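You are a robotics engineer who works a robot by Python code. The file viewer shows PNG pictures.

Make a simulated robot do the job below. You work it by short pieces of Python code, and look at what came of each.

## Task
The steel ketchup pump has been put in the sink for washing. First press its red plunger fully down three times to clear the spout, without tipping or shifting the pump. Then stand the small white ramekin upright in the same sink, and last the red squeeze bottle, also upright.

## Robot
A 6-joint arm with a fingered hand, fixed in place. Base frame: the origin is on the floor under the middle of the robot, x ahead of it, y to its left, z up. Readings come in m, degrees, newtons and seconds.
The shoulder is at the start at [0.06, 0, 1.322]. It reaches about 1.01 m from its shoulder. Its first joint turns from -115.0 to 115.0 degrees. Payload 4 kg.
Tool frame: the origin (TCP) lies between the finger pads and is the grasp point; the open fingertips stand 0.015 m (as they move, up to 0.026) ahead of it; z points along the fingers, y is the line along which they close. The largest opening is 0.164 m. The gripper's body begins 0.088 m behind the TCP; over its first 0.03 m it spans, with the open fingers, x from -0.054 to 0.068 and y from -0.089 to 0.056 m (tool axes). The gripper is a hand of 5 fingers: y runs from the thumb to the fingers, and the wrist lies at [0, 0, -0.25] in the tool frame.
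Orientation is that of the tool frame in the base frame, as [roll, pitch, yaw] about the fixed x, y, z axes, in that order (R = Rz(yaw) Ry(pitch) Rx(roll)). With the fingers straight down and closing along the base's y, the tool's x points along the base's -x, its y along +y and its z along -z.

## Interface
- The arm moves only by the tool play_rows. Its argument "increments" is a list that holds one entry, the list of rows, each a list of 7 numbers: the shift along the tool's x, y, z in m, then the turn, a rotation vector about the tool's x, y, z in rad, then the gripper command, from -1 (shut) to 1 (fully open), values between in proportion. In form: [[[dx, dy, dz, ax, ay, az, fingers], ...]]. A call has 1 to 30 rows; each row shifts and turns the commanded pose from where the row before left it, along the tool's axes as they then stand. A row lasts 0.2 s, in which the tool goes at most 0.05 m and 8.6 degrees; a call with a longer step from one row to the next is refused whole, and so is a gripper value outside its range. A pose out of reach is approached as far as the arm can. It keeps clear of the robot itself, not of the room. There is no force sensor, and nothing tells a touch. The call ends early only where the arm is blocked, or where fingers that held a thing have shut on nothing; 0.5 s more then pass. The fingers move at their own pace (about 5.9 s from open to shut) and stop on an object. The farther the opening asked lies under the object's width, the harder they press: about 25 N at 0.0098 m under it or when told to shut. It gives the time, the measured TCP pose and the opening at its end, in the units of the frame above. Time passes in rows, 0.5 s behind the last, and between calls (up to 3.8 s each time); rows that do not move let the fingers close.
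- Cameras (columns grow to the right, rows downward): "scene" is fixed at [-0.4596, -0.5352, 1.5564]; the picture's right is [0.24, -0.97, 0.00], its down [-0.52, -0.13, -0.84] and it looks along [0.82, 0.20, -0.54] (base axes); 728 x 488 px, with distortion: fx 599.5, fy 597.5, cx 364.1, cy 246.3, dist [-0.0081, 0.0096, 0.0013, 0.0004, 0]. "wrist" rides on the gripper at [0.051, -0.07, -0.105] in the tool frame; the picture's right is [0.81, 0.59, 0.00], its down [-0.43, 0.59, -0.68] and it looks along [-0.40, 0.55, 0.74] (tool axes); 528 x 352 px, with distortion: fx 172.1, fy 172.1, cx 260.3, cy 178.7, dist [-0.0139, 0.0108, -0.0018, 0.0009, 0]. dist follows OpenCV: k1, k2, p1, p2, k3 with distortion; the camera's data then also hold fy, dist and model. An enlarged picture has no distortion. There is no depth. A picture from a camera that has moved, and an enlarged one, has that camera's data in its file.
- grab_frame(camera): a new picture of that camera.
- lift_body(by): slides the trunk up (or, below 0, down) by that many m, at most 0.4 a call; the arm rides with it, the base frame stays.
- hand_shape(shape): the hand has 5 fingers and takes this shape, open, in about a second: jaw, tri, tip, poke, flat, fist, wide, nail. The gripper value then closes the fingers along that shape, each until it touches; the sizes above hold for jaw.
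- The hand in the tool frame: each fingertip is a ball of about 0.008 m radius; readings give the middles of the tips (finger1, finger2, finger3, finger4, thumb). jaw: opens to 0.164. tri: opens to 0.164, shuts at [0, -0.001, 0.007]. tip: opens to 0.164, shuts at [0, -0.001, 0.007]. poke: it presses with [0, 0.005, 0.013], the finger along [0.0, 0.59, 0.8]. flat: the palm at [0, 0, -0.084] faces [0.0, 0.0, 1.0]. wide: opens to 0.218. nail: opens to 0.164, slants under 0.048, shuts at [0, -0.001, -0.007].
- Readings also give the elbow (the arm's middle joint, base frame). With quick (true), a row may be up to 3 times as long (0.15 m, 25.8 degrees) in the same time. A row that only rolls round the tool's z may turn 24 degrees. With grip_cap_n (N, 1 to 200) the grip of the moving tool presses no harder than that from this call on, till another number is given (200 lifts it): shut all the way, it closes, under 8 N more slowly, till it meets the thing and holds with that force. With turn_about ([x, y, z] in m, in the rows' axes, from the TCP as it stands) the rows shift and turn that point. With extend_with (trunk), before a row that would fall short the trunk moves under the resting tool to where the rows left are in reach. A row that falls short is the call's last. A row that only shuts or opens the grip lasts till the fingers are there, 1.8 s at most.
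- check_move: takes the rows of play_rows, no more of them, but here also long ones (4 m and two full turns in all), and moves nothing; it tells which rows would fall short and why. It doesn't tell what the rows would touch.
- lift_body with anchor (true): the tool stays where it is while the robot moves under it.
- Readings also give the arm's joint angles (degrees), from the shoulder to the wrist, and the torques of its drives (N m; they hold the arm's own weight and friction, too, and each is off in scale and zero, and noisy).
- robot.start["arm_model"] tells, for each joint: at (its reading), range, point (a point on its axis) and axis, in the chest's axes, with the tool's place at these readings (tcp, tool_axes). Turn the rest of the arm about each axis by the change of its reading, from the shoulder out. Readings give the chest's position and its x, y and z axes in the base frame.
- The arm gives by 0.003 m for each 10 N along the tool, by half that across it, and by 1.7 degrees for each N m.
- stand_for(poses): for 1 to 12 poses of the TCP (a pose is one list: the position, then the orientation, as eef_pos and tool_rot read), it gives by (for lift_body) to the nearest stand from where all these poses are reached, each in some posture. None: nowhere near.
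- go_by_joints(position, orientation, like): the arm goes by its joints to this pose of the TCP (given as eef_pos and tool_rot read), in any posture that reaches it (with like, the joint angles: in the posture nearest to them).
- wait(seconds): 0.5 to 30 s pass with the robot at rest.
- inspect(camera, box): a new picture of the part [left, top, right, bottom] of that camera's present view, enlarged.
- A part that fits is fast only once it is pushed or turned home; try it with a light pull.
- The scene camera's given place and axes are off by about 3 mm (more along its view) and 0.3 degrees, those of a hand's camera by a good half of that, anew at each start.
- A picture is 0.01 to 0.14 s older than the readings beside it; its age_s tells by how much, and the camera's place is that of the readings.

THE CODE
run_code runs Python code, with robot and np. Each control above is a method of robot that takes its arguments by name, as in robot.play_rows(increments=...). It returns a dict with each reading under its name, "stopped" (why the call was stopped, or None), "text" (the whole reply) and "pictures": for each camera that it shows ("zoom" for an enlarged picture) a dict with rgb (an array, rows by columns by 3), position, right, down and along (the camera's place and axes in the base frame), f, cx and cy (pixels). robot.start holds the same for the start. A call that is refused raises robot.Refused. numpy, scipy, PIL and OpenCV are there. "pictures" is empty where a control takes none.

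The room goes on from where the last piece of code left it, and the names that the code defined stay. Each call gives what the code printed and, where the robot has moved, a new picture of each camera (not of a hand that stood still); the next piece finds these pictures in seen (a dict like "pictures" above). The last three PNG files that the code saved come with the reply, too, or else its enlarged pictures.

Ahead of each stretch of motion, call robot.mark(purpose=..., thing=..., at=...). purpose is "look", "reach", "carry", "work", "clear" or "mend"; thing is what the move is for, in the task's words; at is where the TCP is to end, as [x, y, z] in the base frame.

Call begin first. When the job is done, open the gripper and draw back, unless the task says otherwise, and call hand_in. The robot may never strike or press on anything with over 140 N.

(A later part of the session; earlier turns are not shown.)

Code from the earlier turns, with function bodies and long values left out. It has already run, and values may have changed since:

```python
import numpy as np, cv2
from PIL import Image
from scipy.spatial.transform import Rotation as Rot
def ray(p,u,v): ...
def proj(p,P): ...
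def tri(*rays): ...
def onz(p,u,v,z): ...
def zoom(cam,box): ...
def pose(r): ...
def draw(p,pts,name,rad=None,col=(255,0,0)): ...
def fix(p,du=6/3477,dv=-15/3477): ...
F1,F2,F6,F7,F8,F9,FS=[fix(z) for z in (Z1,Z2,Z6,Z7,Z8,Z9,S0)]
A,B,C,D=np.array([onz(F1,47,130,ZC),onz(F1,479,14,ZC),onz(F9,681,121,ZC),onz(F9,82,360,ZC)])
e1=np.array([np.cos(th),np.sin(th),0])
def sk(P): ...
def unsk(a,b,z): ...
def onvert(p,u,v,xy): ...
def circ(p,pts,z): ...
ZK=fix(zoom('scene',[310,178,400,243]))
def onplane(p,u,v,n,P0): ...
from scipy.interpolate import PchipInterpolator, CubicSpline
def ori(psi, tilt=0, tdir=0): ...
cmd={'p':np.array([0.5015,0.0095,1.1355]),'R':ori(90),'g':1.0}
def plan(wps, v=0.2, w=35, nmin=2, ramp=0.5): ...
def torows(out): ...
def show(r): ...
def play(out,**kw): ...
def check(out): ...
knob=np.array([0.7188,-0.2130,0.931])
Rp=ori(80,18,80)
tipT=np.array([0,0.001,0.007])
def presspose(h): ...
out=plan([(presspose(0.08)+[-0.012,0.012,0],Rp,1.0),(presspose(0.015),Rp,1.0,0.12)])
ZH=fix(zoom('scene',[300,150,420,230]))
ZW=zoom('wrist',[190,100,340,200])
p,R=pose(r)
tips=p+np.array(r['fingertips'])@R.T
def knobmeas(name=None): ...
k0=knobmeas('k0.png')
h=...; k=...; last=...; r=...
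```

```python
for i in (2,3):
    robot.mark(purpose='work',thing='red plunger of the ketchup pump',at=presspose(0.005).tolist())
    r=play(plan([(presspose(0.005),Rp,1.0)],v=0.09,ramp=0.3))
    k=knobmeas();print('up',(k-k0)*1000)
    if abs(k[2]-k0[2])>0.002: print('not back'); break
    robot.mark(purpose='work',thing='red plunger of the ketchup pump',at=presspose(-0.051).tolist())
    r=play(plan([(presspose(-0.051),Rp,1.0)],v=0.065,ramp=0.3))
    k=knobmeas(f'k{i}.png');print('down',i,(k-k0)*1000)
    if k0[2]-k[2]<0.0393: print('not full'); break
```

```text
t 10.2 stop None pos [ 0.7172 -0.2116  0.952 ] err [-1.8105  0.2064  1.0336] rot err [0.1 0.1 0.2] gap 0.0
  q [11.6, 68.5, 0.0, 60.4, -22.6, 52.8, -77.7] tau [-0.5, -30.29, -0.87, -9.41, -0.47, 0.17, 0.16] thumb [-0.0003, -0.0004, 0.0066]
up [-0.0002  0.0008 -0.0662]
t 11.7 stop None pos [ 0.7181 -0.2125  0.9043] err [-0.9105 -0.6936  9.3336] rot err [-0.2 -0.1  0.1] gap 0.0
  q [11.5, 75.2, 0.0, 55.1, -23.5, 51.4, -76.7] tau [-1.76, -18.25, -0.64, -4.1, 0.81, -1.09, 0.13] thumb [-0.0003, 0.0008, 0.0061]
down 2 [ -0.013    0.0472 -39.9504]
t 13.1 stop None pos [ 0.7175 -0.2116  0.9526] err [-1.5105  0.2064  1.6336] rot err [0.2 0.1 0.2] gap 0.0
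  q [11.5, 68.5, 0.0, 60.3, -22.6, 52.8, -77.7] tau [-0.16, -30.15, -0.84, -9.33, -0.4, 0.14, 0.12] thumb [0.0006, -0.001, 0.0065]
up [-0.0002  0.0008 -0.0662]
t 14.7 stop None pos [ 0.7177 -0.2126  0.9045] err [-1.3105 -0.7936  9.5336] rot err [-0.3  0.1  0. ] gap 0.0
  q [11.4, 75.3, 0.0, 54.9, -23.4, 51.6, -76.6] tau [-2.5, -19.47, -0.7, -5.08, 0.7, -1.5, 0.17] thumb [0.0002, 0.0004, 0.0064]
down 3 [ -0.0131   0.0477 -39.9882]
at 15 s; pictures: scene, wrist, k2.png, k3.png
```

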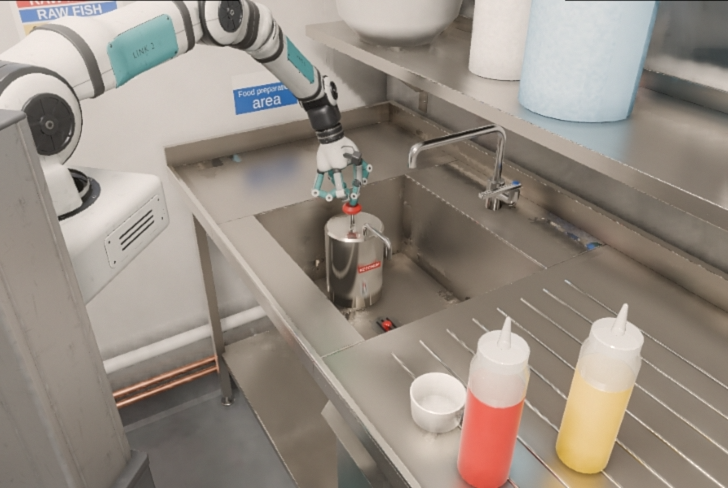

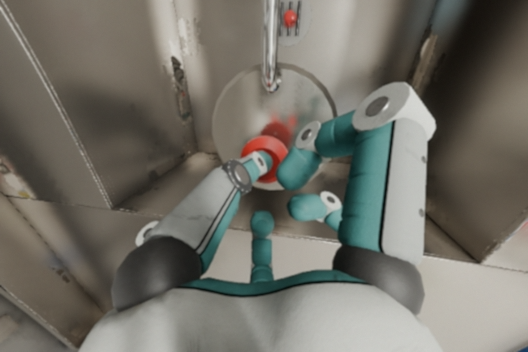

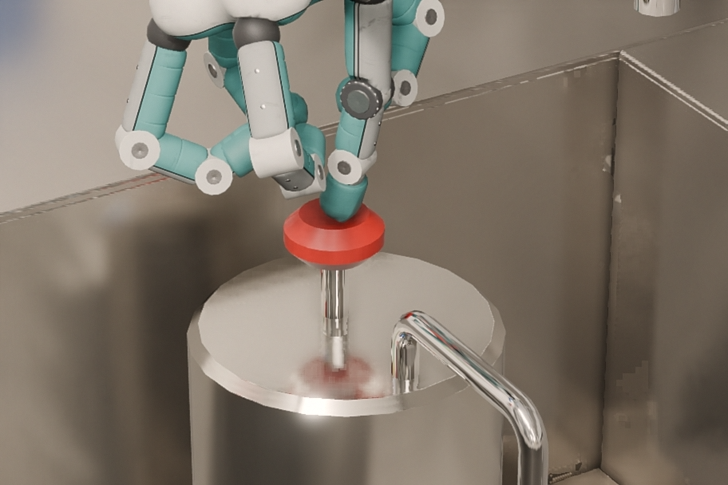

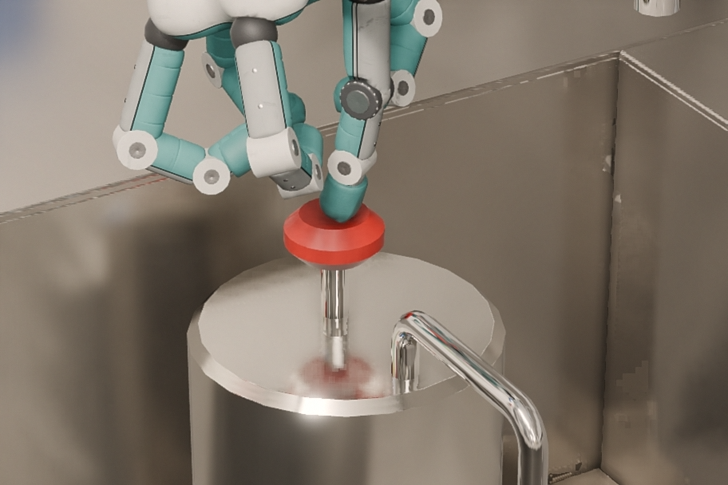

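```python
ram=np.array([0.150,-0.491,0.925]); red=np.array([0.0713,-0.5635,1.096]); yel=np.array([0.128,-0.691,1.096])
print(sk(ram),sk(red),sk(yel))
Rg=ori(8)
mid=unsk(0.0,0.02,1.02)
out=plan([(presspose(0.025),Rp,1.0,0.11),(unsk(0.30,0.10,1.02),ori(62,12,90),1.0),(mid,ori(18),1.0)],v=0.22,w=38)
print(len(out)); check(out)
for q,Q,g in out: print(sk(q))
for P in (unsk(0.12,0.22,0.672),unsk(0.11,0.09,0.85),ram):
    print(robot.stand_for(poses=[list(P)+list(Rot.from_matrix(Rg).as_euler('xyz',degrees=True))])['text'])
```

```text
[-0.1917  0.0068  0.925 ] [-0.2986  0.003   1.096 ] [-0.348   0.1335  1.096 ]
19
every row is in reach
fingertips at the last pose, as now bent (base frame): [[0.279, -0.344, 1.053], [0.311, -0.344, 1.053], [0.32, -0.375, 1.052], [0.295, -0.392, 1.052], [0.295, -0.366, 1.014]]
[0.4091 0.2086 0.899 ]
[0.4091 0.2086 0.9108]
[0.4091 0.2086 0.9293]
[0.4091 0.2086 0.9486]
[0.4091 0.2086 0.9655]
[0.4047 0.2029 0.9808]
[0.3837 0.1774 0.9966]
[0.352  0.1426 1.0102]
[0.3173 0.1111 1.0186]
[0.2859 0.0931 1.02  ]
[0.2541 0.0783 1.02  ]
[0.2205 0.0642 1.02  ]
[0.1851 0.0513 1.02  ]
[0.148  0.0401 1.02  ]
[0.109  0.0309 1.02  ]
[0.0682 0.0243 1.02  ]
[0.0309 0.0209 1.02  ]
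[0.0078 0.0201 1.02  ]
[-0.    0.02  1.02]
by: -0.4
by: 0.0
by: 0.0
at 16 s; pictures: scene, wrist
```

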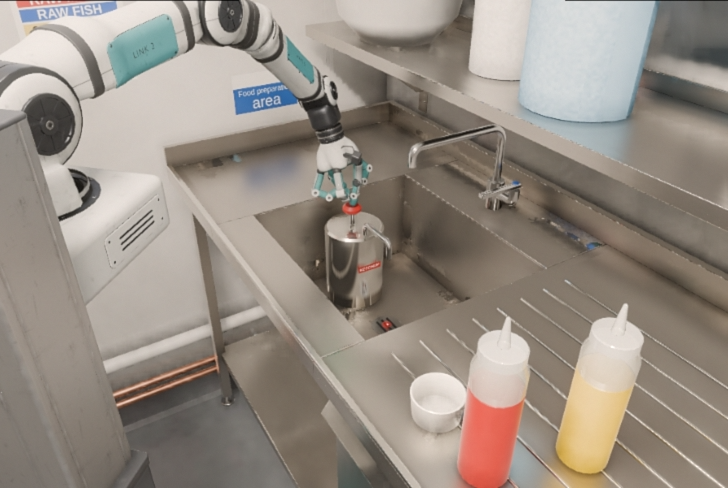

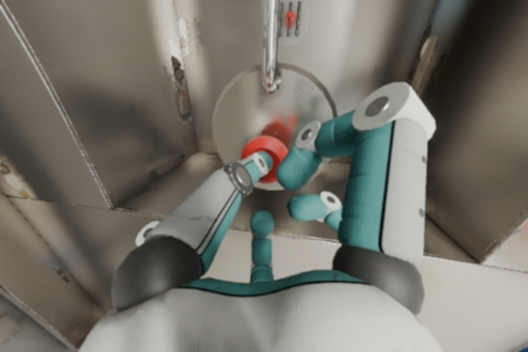

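```python
robot.mark(purpose='reach',thing='small white ramekin',at=[0.150,-0.491,0.915])
r=play(out)
r=robot.hand_shape(shape='jaw'); show(r); print(r['fingertips'])
print('knob',(knobmeas()-k0)*1000)
W1=robot.grab_frame(camera='wrist')['pictures']['wrist']
draw(W1,[ram,red,yel,A,B,C,D],'b.png')
for a,b in ((0.12,0.22),(0.12,0.20),(0.12,0.17),(0.12,0.14)):
    print(a,b); check([(unsk(a,b,0.97),Rg,1.),(unsk(a,b,0.668),Rg,1.)])
```

```text
t 21.2 stop None pos [ 0.2959 -0.3662  1.0202] err [ 0.3484 -0.6375  0.2   ] rot err [0.1 0.  0.1] gap 0.0
  q [57.2, 29.8, 0.0, 121.9, -0.2, 28.5, -75.2] tau [-0.61, -19.38, -0.92, -6.59, -0.24, -0.05, 0.22] thumb [-0.0007, -0.0001, 0.0055]
t 22.1 stop None pos [ 0.2958 -0.3664  1.0202] err [ 0.2484 -0.8375  0.2   ] rot err [0.1 0.  0.1] gap 0.1562
  q [57.3, 29.8, 0.0, 121.9, -0.1, 28.5, -75.2] tau [-0.4, -20.14, -0.9, -6.23, -0.14, 0.03, 0.18] thumb [-0.0003, -0.0859, 0.0083]
[[0.085, -0.0273, 0.0073], [0.0515, 0.0713, 0.0065], [-0.052, 0.0712, 0.0073], [-0.0841, -0.0266, 0.0079], [-0.0003, -0.0859, 0.0083]]
knob [-1.5795  5.6448  6.8546]
0.12 0.22
every row is in reach
fingertips at the last pose, as now bent (base frame): [[0.481, -0.344, 0.662], [0.585, -0.362, 0.663], [0.6, -0.466, 0.662], [0.505, -0.512, 0.662], [0.433, -0.436, 0.662]]
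0.12 0.2
every row is in reach
fingertips at the last pose, as now bent (base frame): [[0.467, -0.329, 0.662], [0.571, -0.348, 0.663], [0.586, -0.452, 0.662], [0.491, -0.498, 0.662], [0.419, -0.422, 0.662]]
0.12 0.17
every row is in reach
fingertips at the last pose, as now bent (base frame): [[0.446, -0.308, 0.662], [0.55, -0.327, 0.663], [0.564, -0.431, 0.662], [0.47, -0.476, 0.662], [0.398, -0.401, 0.662]]
0.12 0.14
every row is in reach
fingertips at the last pose, as now bent (base frame): [[0.425, -0.287, 0.662], [0.529, -0.305, 0.663], [0.543, -0.409, 0.662], [0.449, -0.455, 0.662], [0.377, -0.379, 0.662]]
at 22 s; pictures: scene, wrist, b.png
```

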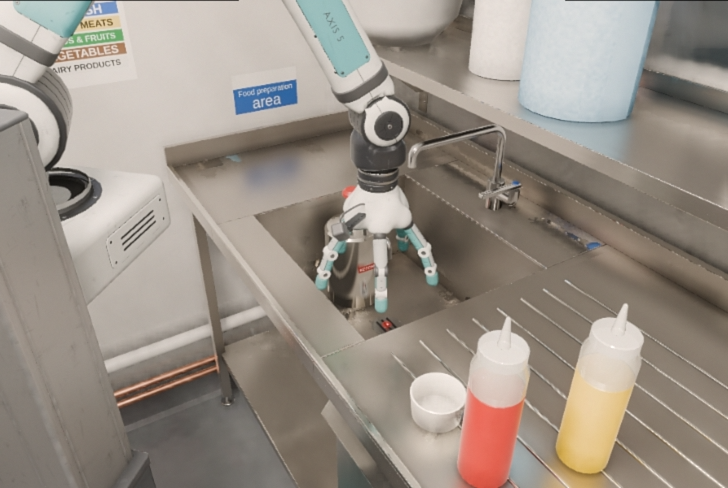

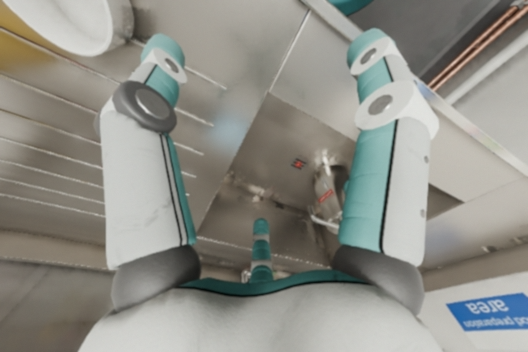

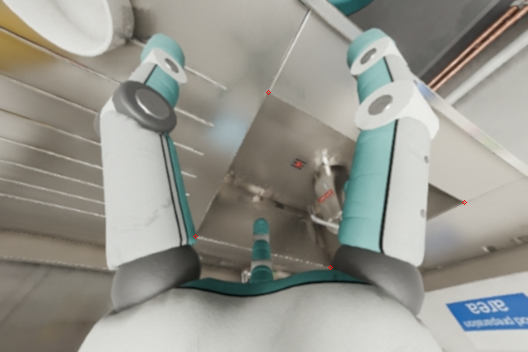

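```python
def ring(c,rad,z,n=48):
    t=np.linspace(0,2*np.pi,n,endpoint=False); return np.c_[c[0]+rad*np.cos(t),c[1]+rad*np.sin(t),np.full(n,z)]
def dots(p,P,name):
    im=p['rgb'].copy()
    for u,Q in zip(proj(p,P),P):
        if (Q-p['position'])@p['along']>0 and abs(u).max()<3000: cv2.circle(im,(int(round(u[0])),int(round(u[1]))),1,(0,0,255),-1)
    Image.fromarray(im).save(name)
ZR=zoom('wrist',[0,0,150,100])
dots(ZR,np.r_[ring(ram,0.0395,0.925),ring(ram,0.036,0.883)],'a.png')
ZB=fix(zoom('scene',[430,305,580,405]))
dots(ZB,np.r_[ring(red,0.0287,1.096),ring(red,0.0287,1.076),ring(red,0.034,1.06)],'b.png')
ZF=zoom('wrist',[190,80,370,240]); Image.fromarray(ZF['rgb']).save('c.png')
print(onvert(F2,311,67,red))
```

```text
(array([ 0.0712, -0.5646,  1.1394]), np.float64(0.0010778593779196765))
at 22 s; pictures: a.png, b.png, c.png
```

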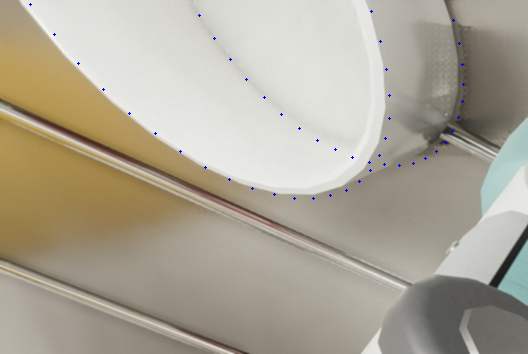

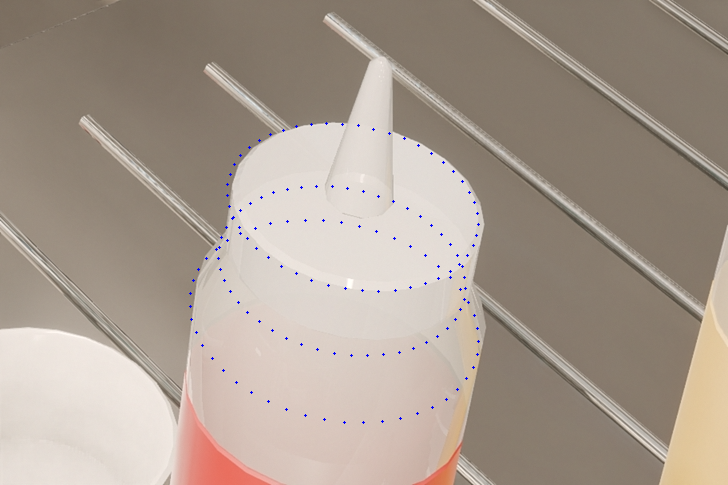

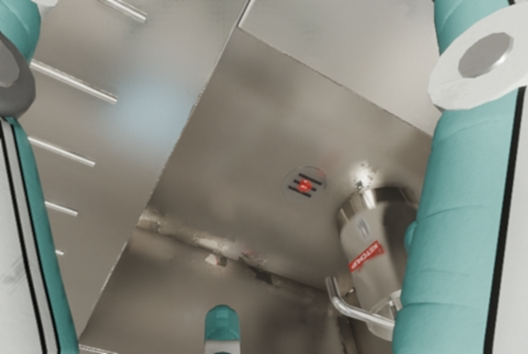

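```python
def gv(w): return 2*w/0.164-1
ram=np.array([0.1493,-0.4915,0.925])
go=gv(0.104); cmd['g']=go
tgt=np.array([ram[0],ram[1],0.917])
out=plan([(np.r_[ram[:2],0.965]+0.004*e1,Rg,go),(tgt,Rg,go,0.07)],v=0.15)
check(out)
robot.mark(purpose='reach',thing='small white ramekin',at=tgt.tolist())
r=play(out); print(r['fingertips'])
Za=fix(zoom('scene',[350,280,560,460])); Zb=zoom('wrist',[140,60,400,260])
```

```text
every row is in reach
fingertips at the last pose, as now bent (base frame): [[0.109, -0.412, 0.911], [0.213, -0.431, 0.912], [0.228, -0.535, 0.911], [0.133, -0.58, 0.911], [0.061, -0.505, 0.911]]
t 25.3 stop None pos [ 0.1485 -0.4917  0.9169] err [-0.8 -0.2 -0.1] rot err [ 0.1 -0.2  0.1] gap 0.1041
  q [79.8, 49.8, 0.0, 105.5, 0.4, 24.6, -88.4] tau [-0.06, -24.77, -0.79, -5.48, -0.12, -0.11, 0.07] thumb [0.0001, -0.0604, 0.0069]
[[0.0564, -0.0177, 0.0062], [0.0359, 0.0484, 0.0068], [-0.0361, 0.0485, 0.0073], [-0.0576, -0.0185, 0.007], [0.0001, -0.0604, 0.0069]]
at 25 s; pictures: scene, wrist, 064_zoom.png, 065_zoom.png
```

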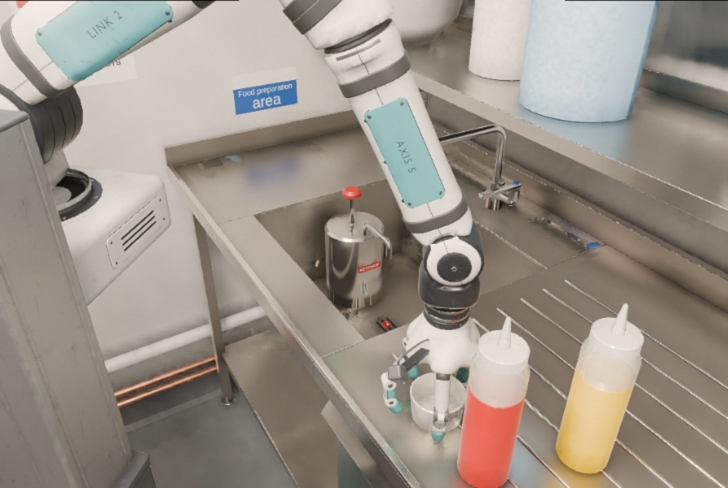

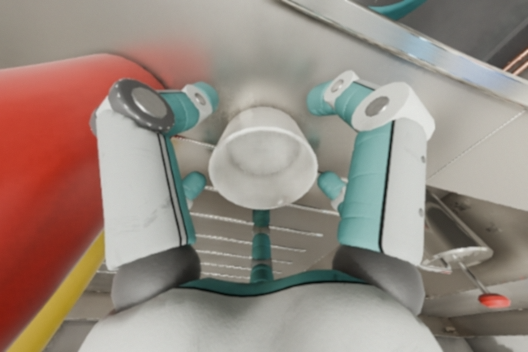

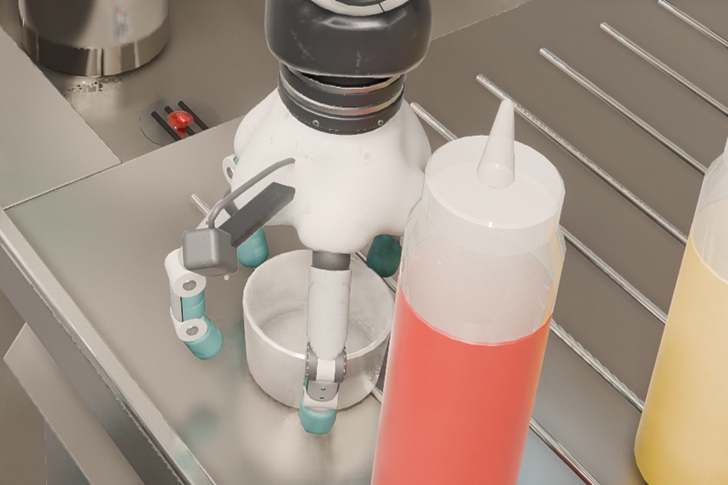

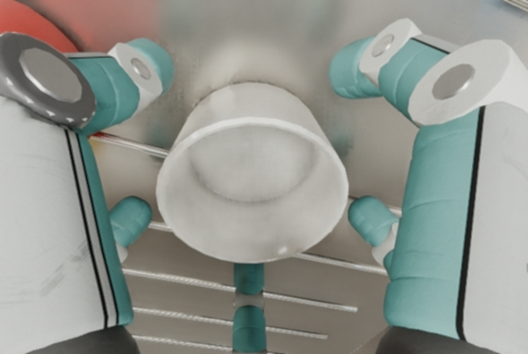

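```python
print('knob',(knobmeas()-k0)*1000)
print(circ(Zb,[(157,180),(175,141),(215,121),(255,117),(300,126),(335,152),(349,188),(335,228),(295,256),(250,264),(200,251),(168,218)],0.925))
gz=0.911; tgt=np.array([ram[0],ram[1],gz])
robot.mark(purpose='reach',thing='small white ramekin',at=tgt.tolist())
r=play([(tgt+[0,0,0.002],Rg,-1.),(tgt,Rg,-1.),(tgt,Rg,-1.),(tgt,Rg,-1.),(tgt,Rg,-1.),(tgt,Rg,-1.)],grip_cap_n=15); print(r['fingertips'])
Za=fix(zoom('scene',[350,280,560,460])); Zb=zoom('wrist',[140,60,400,260])
```

```text
knob [ 0.0023 -0.0084  0.7199]
(array([ 0.1512, -0.49  ]), np.float64(0.0408), np.float64(0.00084))
t 27.0 stop None pos [ 0.1497 -0.4933  0.913 ] err [ 0.4 -1.8  2. ] rot err [ 0.1 -0.2  0.1] gap 0.066
  q [79.9, 50.6, 0.0, 105.1, 0.4, 24.2, -88.4] tau [-0.39, -24.33, -0.52, -5.53, -0.15, 0.06, 0.19] thumb [-0.0001, -0.04, 0.0067]
[[0.042, -0.0144, 0.0067], [0.0264, 0.0355, 0.007], [-0.0263, 0.0343, 0.0075], [-0.0406, -0.0127, 0.0069], [-0.0001, -0.04, 0.0067]]
at 27 s; pictures: scene, wrist, 067_zoom.png, 069_zoom.png, 070_zoom.png
```

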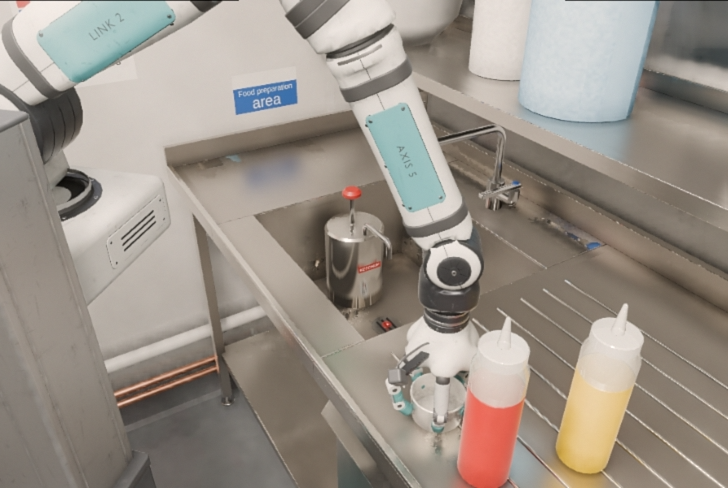

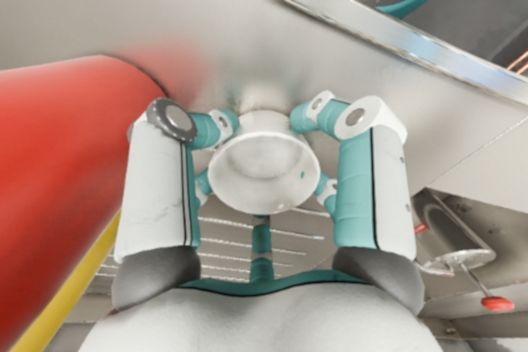

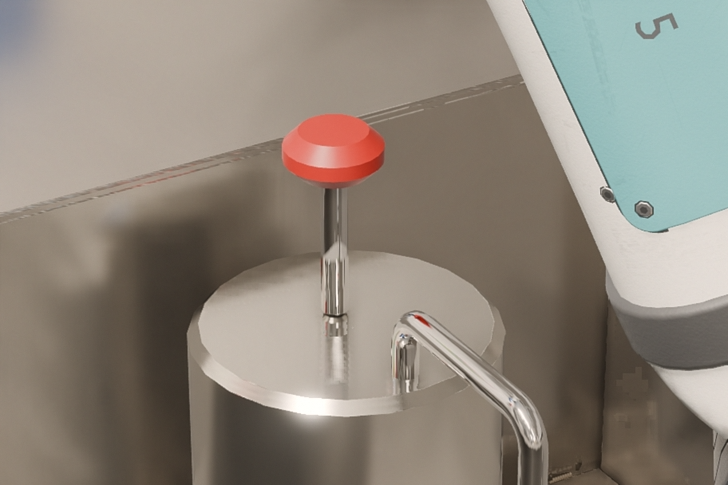

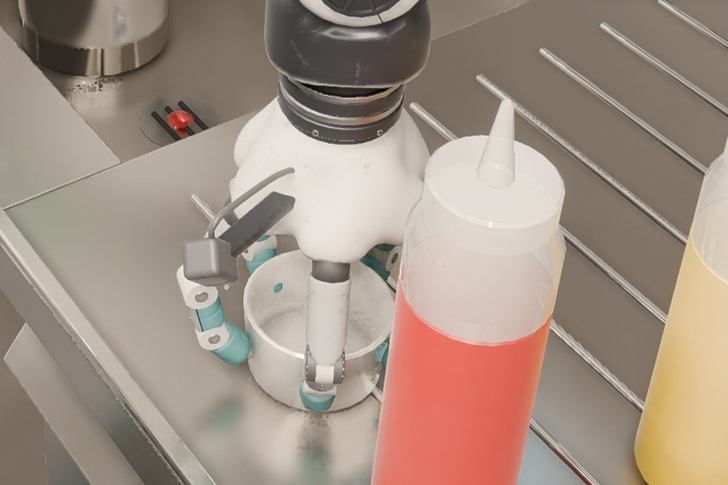

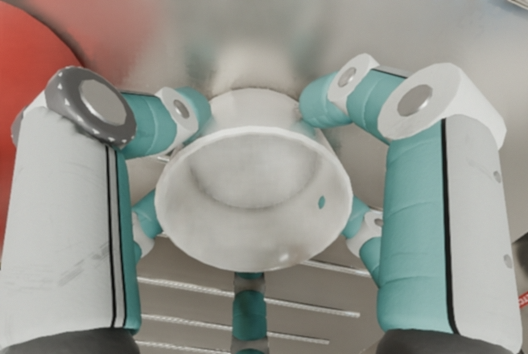

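```python
print('drain',tri(ray(ZF,304,181),ray(F9,155,310)))
place1=unsk(0.12,0.225,0.669)
robot.mark(purpose='carry',thing='small white ramekin',at=place1.tolist())
out=plan([(tgt+[0,0,0.025]+0.002*e1,Rg,-1.,0.08),(unsk(-0.10,0.06,0.962),ori(14),-1.)],v=0.16,ramp=0.4)
r=play(out); print(r['fingertips'])
Za=fix(zoom('scene',[330,240,540,400])); Zb=zoom('wrist',[140,60,400,260])
```

```text
drain (array([ 0.5887, -0.3262,  0.6557]), [0.001569113916203636, 0.001569113916203578])
t 28.8 stop None pos [ 0.2533 -0.4649  0.9621] err [ 0.6926 -0.5661  0.1   ] rot err [0.2 0.  0.1] gap 0.066
  q [67.5, 43.9, 0.0, 107.2, 0.1, 29.0, -81.7] tau [0.23, -24.06, -0.82, -6.57, -0.09, 0.06, 0.13] thumb [-0.0003, -0.0389, 0.0058]
[[0.0404, -0.0141, 0.006], [0.0253, 0.034, 0.0059], [-0.0257, 0.034, 0.0058], [-0.039, -0.0127, 0.006], [-0.0003, -0.0389, 0.0058]]
at 29 s; pictures: scene, wrist, 073_zoom.png, 074_zoom.png
```

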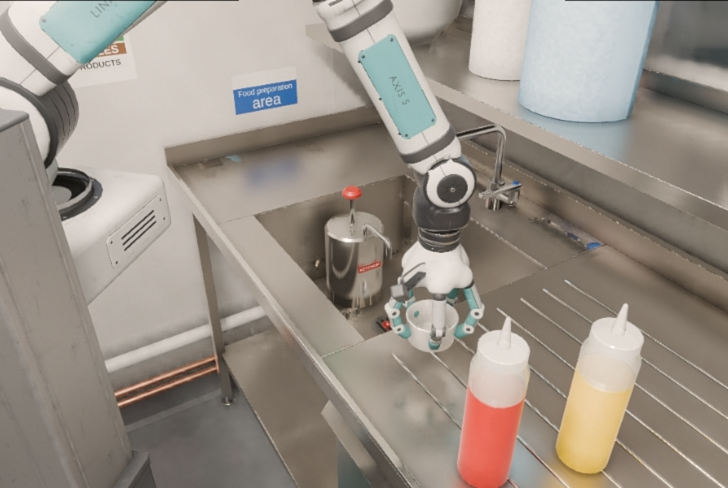

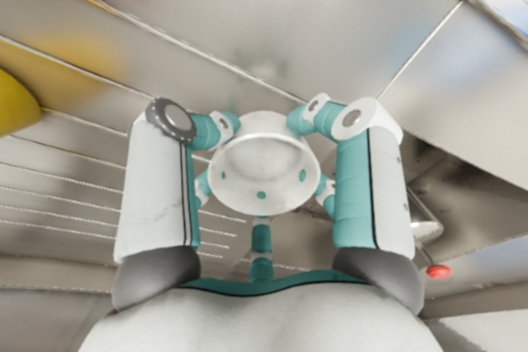

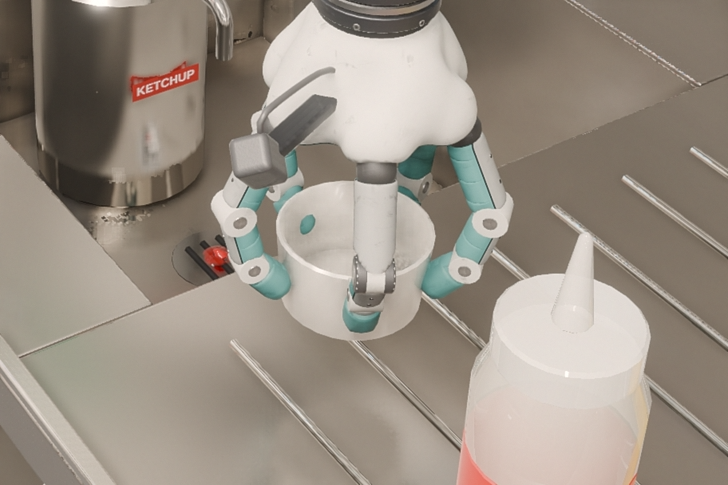

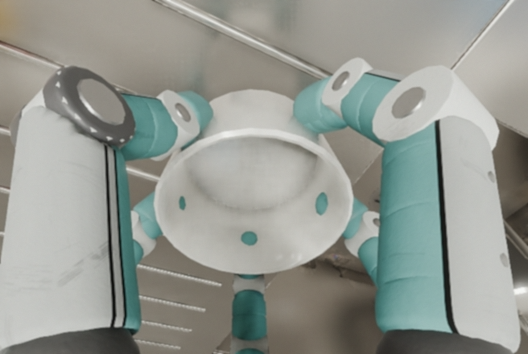

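```python
Rs1=ori(26)
out=plan([(unsk(0.085,0.16,0.95),ori(24),-1.),(unsk(0.118,0.20,0.86),Rs1,-1.),(unsk(0.118,0.225,0.705),Rs1,-1.,0.14)],v=0.18,ramp=0.5)
check(out)
robot.mark(purpose='carry',thing='small white ramekin',at=place1.tolist())
r=play(out,grip_cap_n=10); print(r['fingertips'],r['chest position'])
W2=robot.grab_frame(camera='wrist')['pictures']['wrist']
def seg(P,Q,n=40): return P+np.linspace(0,1,n)[:,None]*(Q-P)
def floorpts(z):
    c=[np.r_[X[:2],z] for X in (A,B,C,D)]
    return np.vstack([seg(c[i],c[(i+1)%4]) for i in range(4)]+[ring(knob,0.069,z),ring(unsk(0.2475,0.2085,0),0.035,z,16)])
dots(W2,floorpts(0.64),'a.png')
```

```text
every row is in reach
fingertips at the last pose, as now bent (base frame): [[0.493, -0.399, 0.7], [0.543, -0.391, 0.7], [0.565, -0.436, 0.7], [0.529, -0.469, 0.7], [0.488, -0.446, 0.7]]
t 32.7 stop None pos [ 0.5245 -0.4284  0.7048] err [ 0.8782 -0.1242 -0.2   ] rot err [ 0.  -0.1 -0.3] gap 0.0656
  q [42.8, 95.6, 0.0, 45.8, 0.0, 38.5, -68.7] tau [-0.14, -29.74, -0.65, -8.32, -0.17, 0.02, 0.15] thumb [-0.0003, -0.0389, 0.0058]
[[0.0408, -0.0125, 0.0055], [0.0253, 0.034, 0.0059], [-0.0246, 0.0355, 0.0067], [-0.039, -0.0127, 0.006], [-0.0003, -0.0389, 0.0058]] [0.0029, -0.0017, 1.3219]
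at 33 s; pictures: scene, wrist, a.png
```

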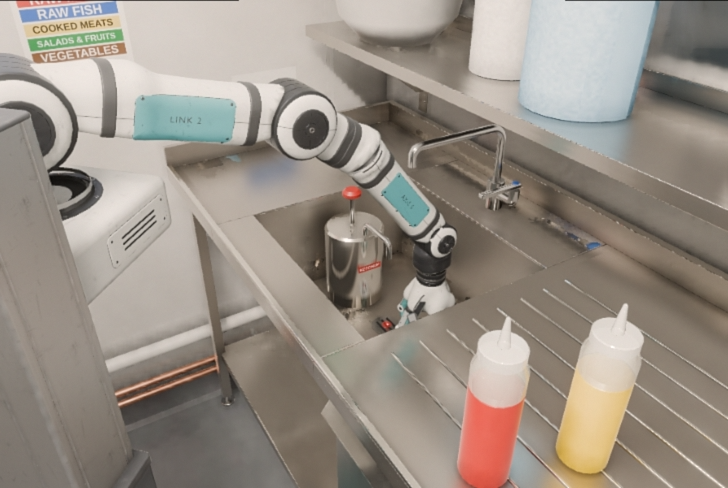

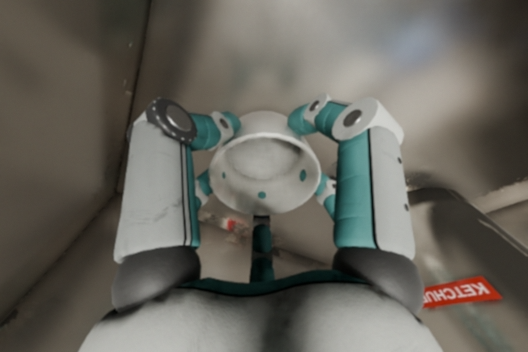

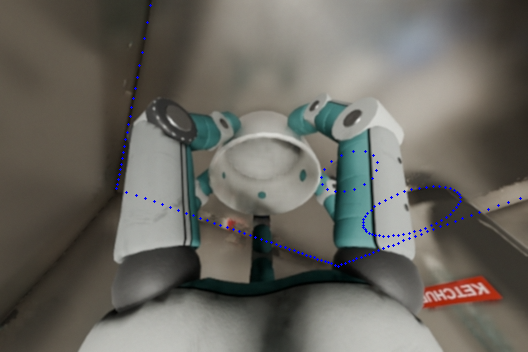

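```python
place1=unsk(0.118,0.225,0.670)
robot.mark(purpose='carry',thing='small white ramekin',at=place1.tolist())
r=play(plan([(place1,Rs1,-1.)],v=0.045,ramp=0.4)); print(r['fingertips'],r['chest position'])
Zb=zoom('wrist',[140,60,400,260])
```

```text
t 34.1 stop None pos [ 0.5241 -0.4291  0.6712] err [ 0.4782 -0.8242  1.2   ] rot err [ 0.  -0.1 -0.1] gap 0.0656
  q [42.8, 103.8, 0.0, 34.8, 0.1, 41.3, -68.7] tau [0.43, -26.99, -0.79, -7.26, -0.23, -0.15, 0.17] thumb [-0.0003, -0.0389, 0.0058]
[[0.0408, -0.0125, 0.0055], [0.0253, 0.034, 0.0059], [-0.0252, 0.0352, 0.0062], [-0.039, -0.0127, 0.006], [-0.0003, -0.0389, 0.0058]] [0.0026, -0.0014, 1.322]
at 34 s; pictures: scene, wrist, 081_zoom.png
```

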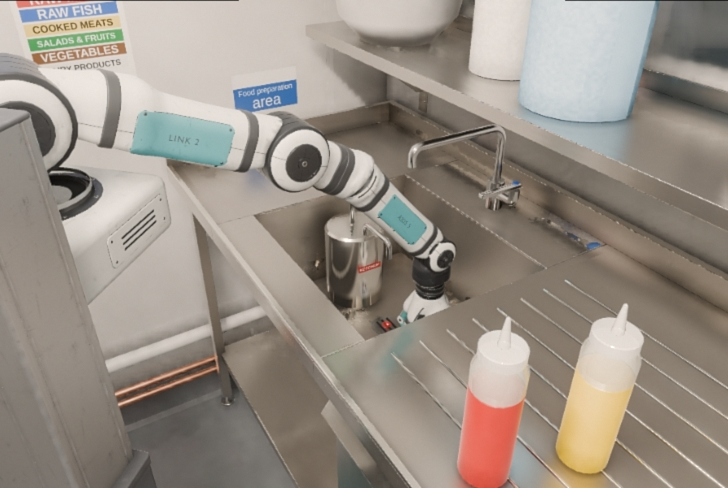

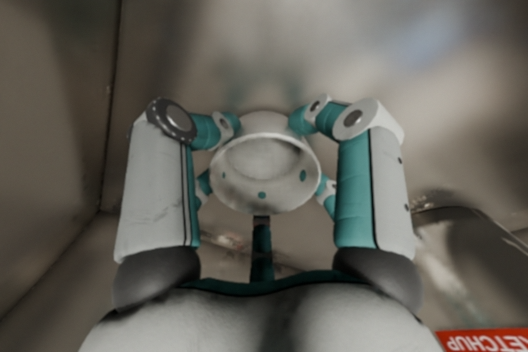

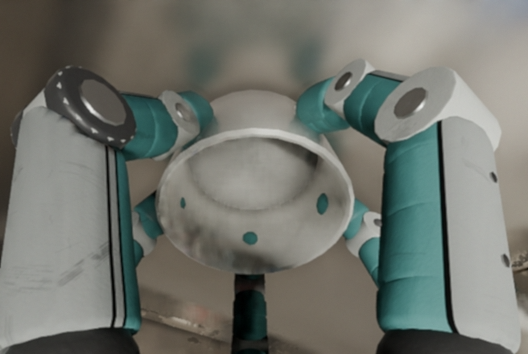

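```python
go=gv(0.098)
robot.mark(purpose='clear',thing='small white ramekin',at=place1.tolist())
r=play([(place1,Rs1,go)]); print(r['fingertips'])
Zb=zoom('wrist',[140,60,400,260]); Image.fromarray(Zb['rgb']).save('a.png')
ZB=fix(zoom('scene',[435,310,570,400]))
im=ZB['rgb'].astype(float); g=im.mean(2); g=np.clip((g-150)/(230-150),0,1)*255
Image.fromarray(g.astype(np.uint8)).save('b.png')
```

```text
t 36.3 stop None pos [ 0.5236 -0.4296  0.67  ] err [-0.0218 -1.3242  0.    ] rot err [ 0.  -0.1 -0.1] gap 0.098
  q [42.8, 104.0, 0.0, 34.6, 0.0, 41.3, -68.7] tau [-0.23, -28.7, -0.78, -7.51, -0.16, 0.03, 0.17] thumb [-0.0005, -0.0566, 0.0078]
[[0.0536, -0.0183, 0.0067], [0.034, 0.0464, 0.0068], [-0.0341, 0.0461, 0.0068], [-0.054, -0.0167, 0.0072], [-0.0005, -0.0566, 0.0078]]
at 36 s; pictures: scene, wrist, a.png, b.png
```

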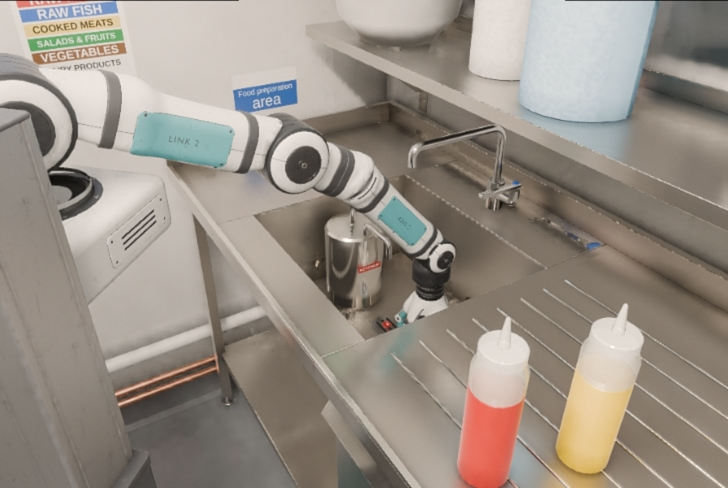

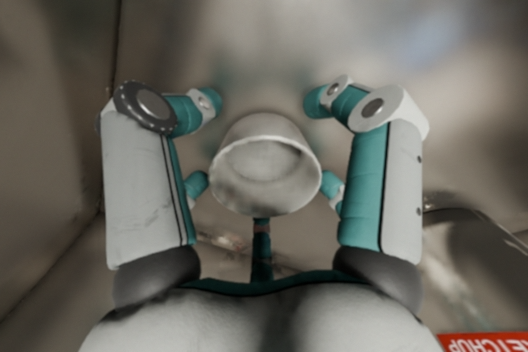

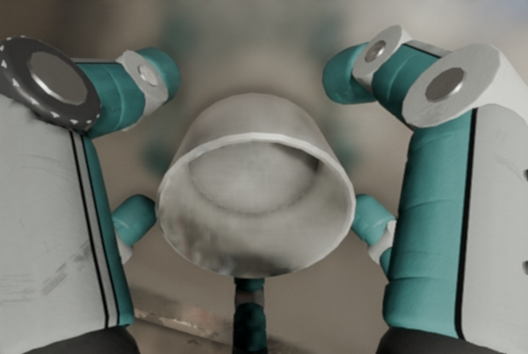

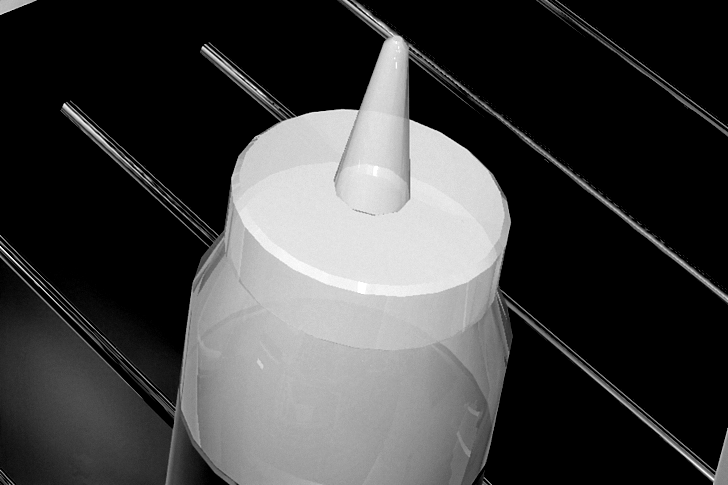

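```python
Rb=ori(8); gb=gv(0.088)
hov=np.r_[red[:2],1.128]
out=plan([(unsk(0.118,0.225,0.725),Rs1,go,0.12),(unsk(0.113,0.17,0.90),ori(24),go),(unsk(0.0,0.095,1.07),ori(18),gb),(unsk(-0.20,0.012,1.162),ori(9),gb),(np.r_[red[:2],1.155]+0.008*e1,Rb,gb,0.15),(hov,Rb,gb,0.08)],v=0.22,ramp=0.4)
print(len(out)); check(out)
n=6
robot.mark(purpose='clear',thing='small white ramekin',at=out[n-1][0].tolist())
robot.mark(purpose='reach',thing='red squeeze bottle',at=[red[0],red[1],1.093])
r=play(out); print(r['fingertips'])
Za=fix(zoom('scene',[420,270,600,390])); Zb=zoom('wrist',[140,40,400,240])
dots(Zb,np.r_[ring(red,0.0287,1.096),ring(red,0.0287,1.08),[[red[0],red[1],1.139]]],'a.png')
p,R=pose(r); tips=p+np.array(r['fingertips'])@R.T
draw(Za,tips,'b.png',0.008)
```

```text
24
every row is in reach
fingertips at the last pose, as now bent (base frame): [[0.045, -0.513, 1.122], [0.111, -0.524, 1.122], [0.121, -0.591, 1.122], [0.061, -0.62, 1.122], [0.014, -0.572, 1.122]]
t 42.2 stop None pos [ 0.0706 -0.5647  1.131 ] err [-0.7 -1.2  3. ] rot err [-0.1  0.1 -0.2] gap 0.0885
  q [88.9, 32.1, 0.0, 96.0, -0.1, 51.7, -96.7] tau [-0.53, -23.88, -0.72, -8.82, -0.21, -0.04, 0.19] thumb [-0.0004, -0.0519, 0.0069]
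[[0.0498, -0.0164, 0.0059], [0.0315, 0.0421, 0.0062], [-0.0308, 0.0427, 0.0054], [-0.0499, -0.0165, 0.0058], [-0.0004, -0.0519, 0.0069]]
at 42 s; pictures: scene, wrist, a.png, b.png
```

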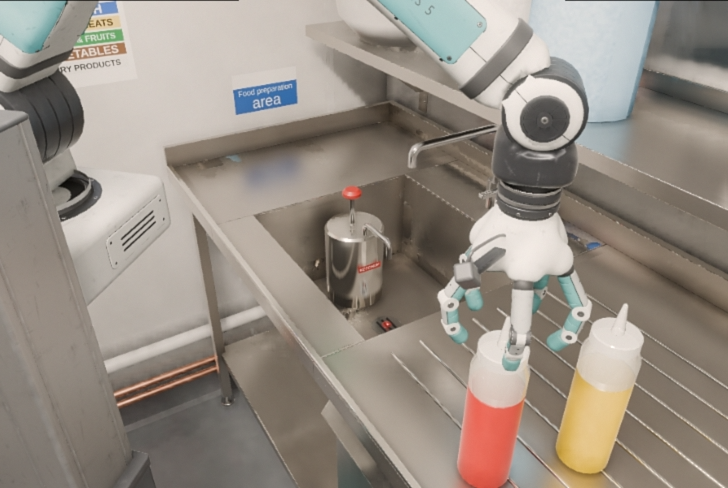

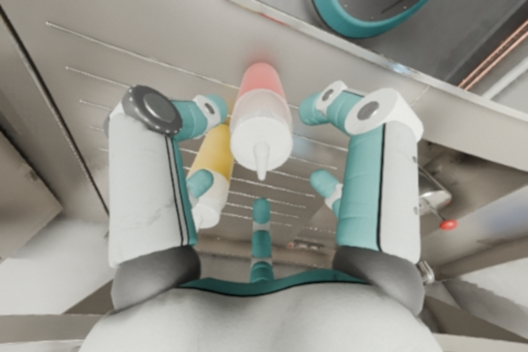

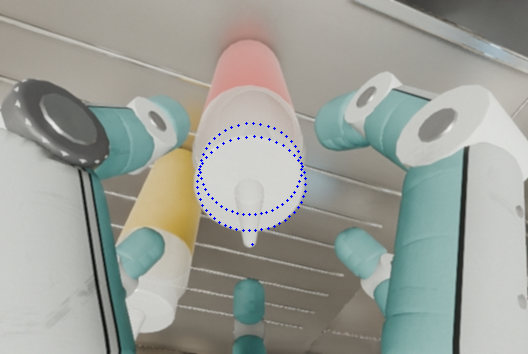

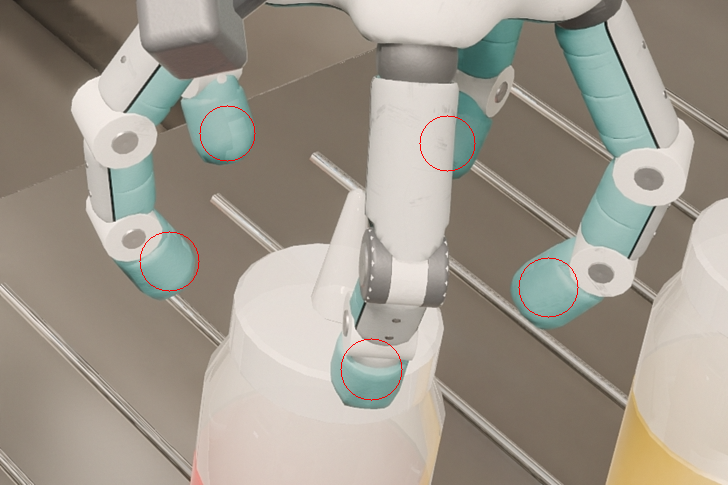

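```python
print(circ(Zb,[(197,188),(208,155),(250,137),(290,153),(303,186),(290,218),(250,232),(212,219)],1.096))
gB=np.array([0.0712,-0.5638,1.0925])
robot.mark(purpose='reach',thing='red squeeze bottle',at=gB.tolist())
out=plan([(gB,Rb,gv(0.074))],v=0.06,ramp=0.3)+[(gB,Rb,-1.)]
r=play(out,grip_cap_n=22); print(r['fingertips'])
Za=fix(zoom('scene',[420,270,600,390])); Zb=zoom('wrist',[140,40,400,240])
```

```text
(array([ 0.072 , -0.5644]), np.float64(0.0289), np.float64(0.00047))
t 45.1 stop None pos [ 0.0705 -0.5649  1.0936] err [-0.7 -1.1  1.1] rot err [-0.1 -0.  -0.2] gap 0.0635
  q [88.8, 35.4, 0.0, 96.8, 0.0, 47.6, -96.7] tau [-0.46, -25.03, -0.87, -9.08, -0.08, -0.23, 0.12] thumb [-0.0004, -0.0381, 0.0054]
[[0.0341, -0.0116, 0.0049], [0.0224, 0.0301, 0.0058], [-0.0226, 0.0317, 0.0062], [-0.0384, -0.0118, 0.0059], [-0.0004, -0.0381, 0.0054]]
at 45 s; pictures: scene, wrist, 093_zoom.png, 094_zoom.png
```

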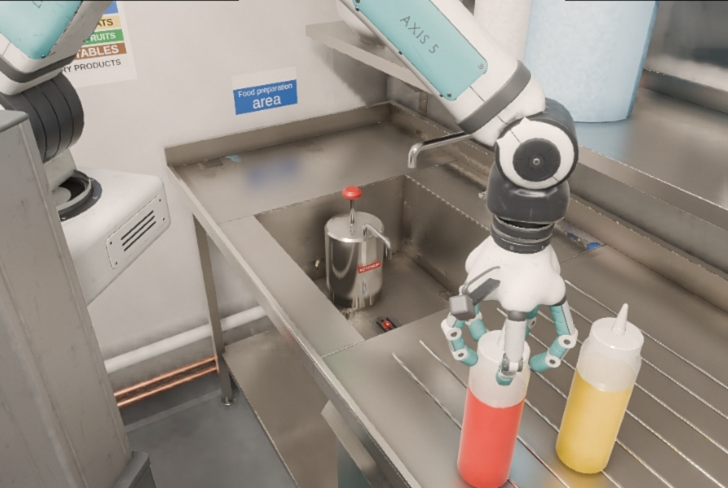

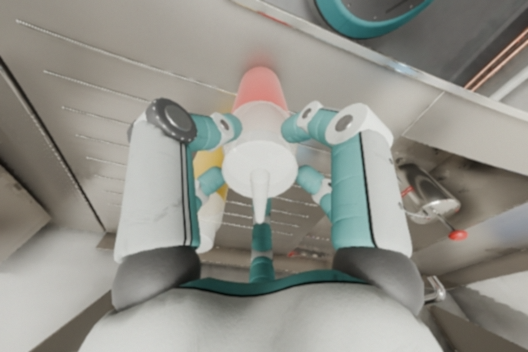

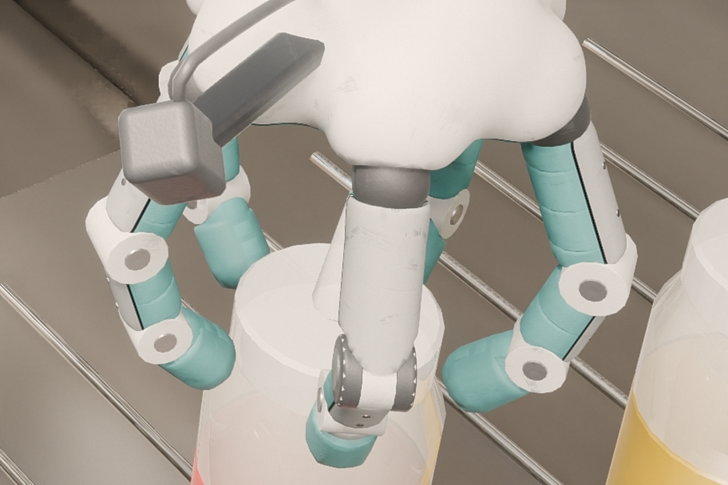

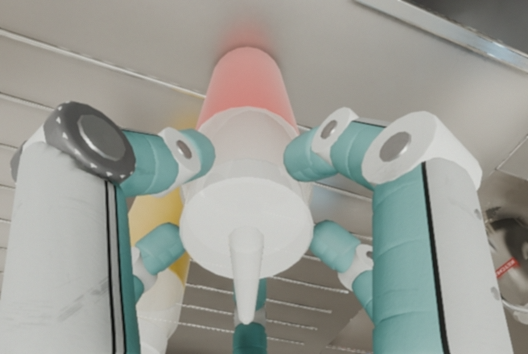

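```python
place2=unsk(0.112,0.095,0.85)
robot.mark(purpose='carry',thing='red squeeze bottle',at=place2.tolist())
out=[(gB,Rb,-1.)]+plan([(gB+[0,0,0.02],Rb,-1.)],v=0.05,ramp=0.4)
r=play(out); print(r['fingertips'])
Za=fix(zoom('scene',[420,270,600,390])); Zb2=zoom('wrist',[140,40,400,240]); Zc=fix(zoom('scene',[390,290,670,488]))
```

```text
t 46.8 stop None pos [ 0.0703 -0.5643  1.1144] err [-0.9 -0.5  1.9] rot err [-0.1  0.1 -0.2] gap 0.0635
  q [88.8, 33.4, 0.0, 96.5, -0.1, 49.9, -96.7] tau [-1.09, -26.86, -0.63, -10.98, -0.17, 0.04, 0.22] thumb [-0.0004, -0.0381, 0.0054]
[[0.0341, -0.0116, 0.0049], [0.0224, 0.0301, 0.0058], [-0.0226, 0.0317, 0.0062], [-0.0384, -0.0118, 0.0059], [-0.0004, -0.0381, 0.0054]]
at 47 s; pictures: scene, wrist, 097_zoom.png, 098_zoom.png, 099_zoom.png
```

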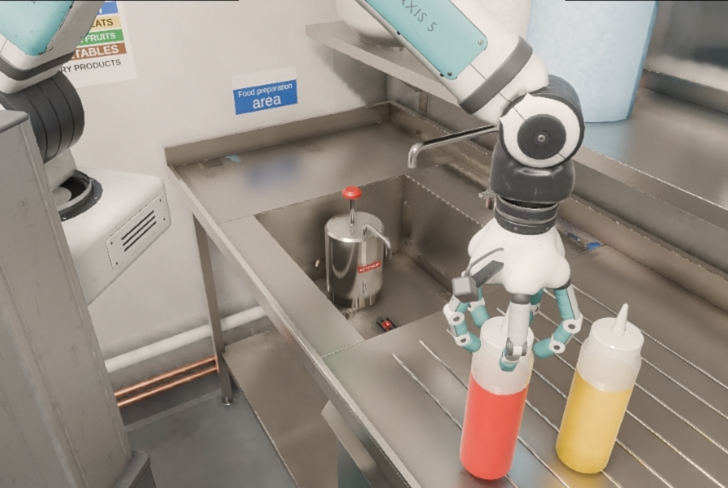

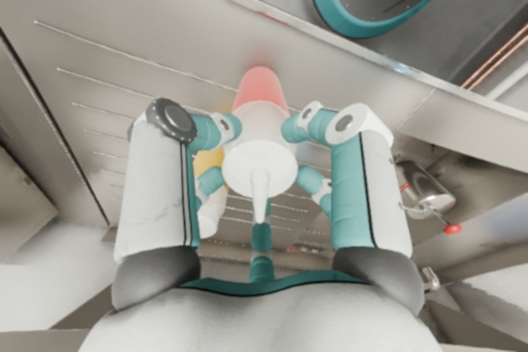

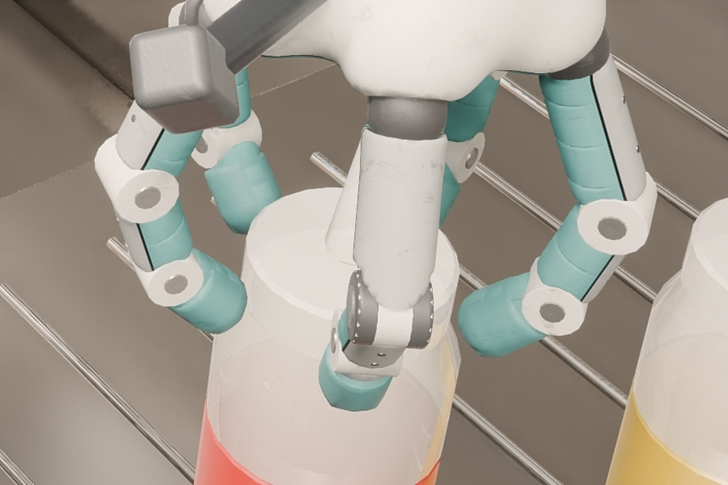

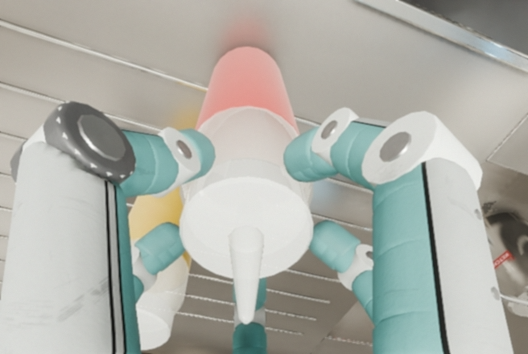

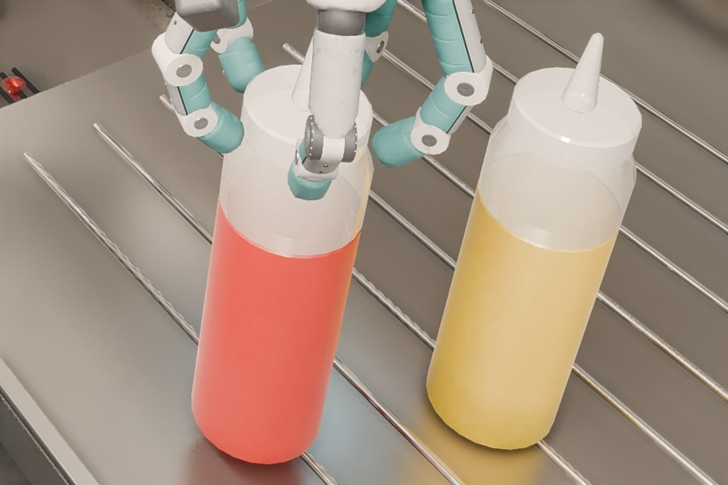

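```python
Rs2=ori(30); place2=unsk(0.112,0.105,0.851)
robot.mark(purpose='carry',thing='red squeeze bottle',at=place2.tolist())
out=plan([(unsk(-0.17,0.03,1.128),ori(14),-1.),(unsk(0.08,0.097,1.122),ori(27),-1.),(unsk(0.112,0.105,1.06),Rs2,-1.,0.13),(unsk(0.112,0.105,0.865),Rs2,-1.,0.13)],v=0.16,ramp=0.6)
print(len(out)); check(out)
r=play(out); print(r['fingertips'])
Za=fix(zoom('scene',[300,220,480,360])); Zb2=zoom('wrist',[140,40,400,240])
```

```text
26
every row is in reach
fingertips at the last pose, as now bent (base frame): [[0.408, -0.324, 0.861], [0.449, -0.314, 0.86], [0.473, -0.352, 0.86], [0.443, -0.387, 0.86], [0.402, -0.367, 0.86]]
t 53.0 stop None pos [ 0.4337 -0.3464  0.8656] err [-1.2497  0.8002  0.6   ] rot err [ 0.2  0.1 -0.2] gap 0.0634
  q [43.0, 57.9, 0.0, 99.7, 0.2, 22.5, -73.0] tau [-0.44, -28.91, -0.82, -6.25, -0.15, -0.07, 0.12] thumb [-0.0004, -0.0381, 0.0054]
[[0.0339, -0.0106, 0.0061], [0.0224, 0.0301, 0.0058], [-0.0216, 0.0328, 0.0064], [-0.0384, -0.0118, 0.0059], [-0.0004, -0.0381, 0.0054]]
at 53 s; pictures: scene, wrist, 103_zoom.png, 104_zoom.png
```

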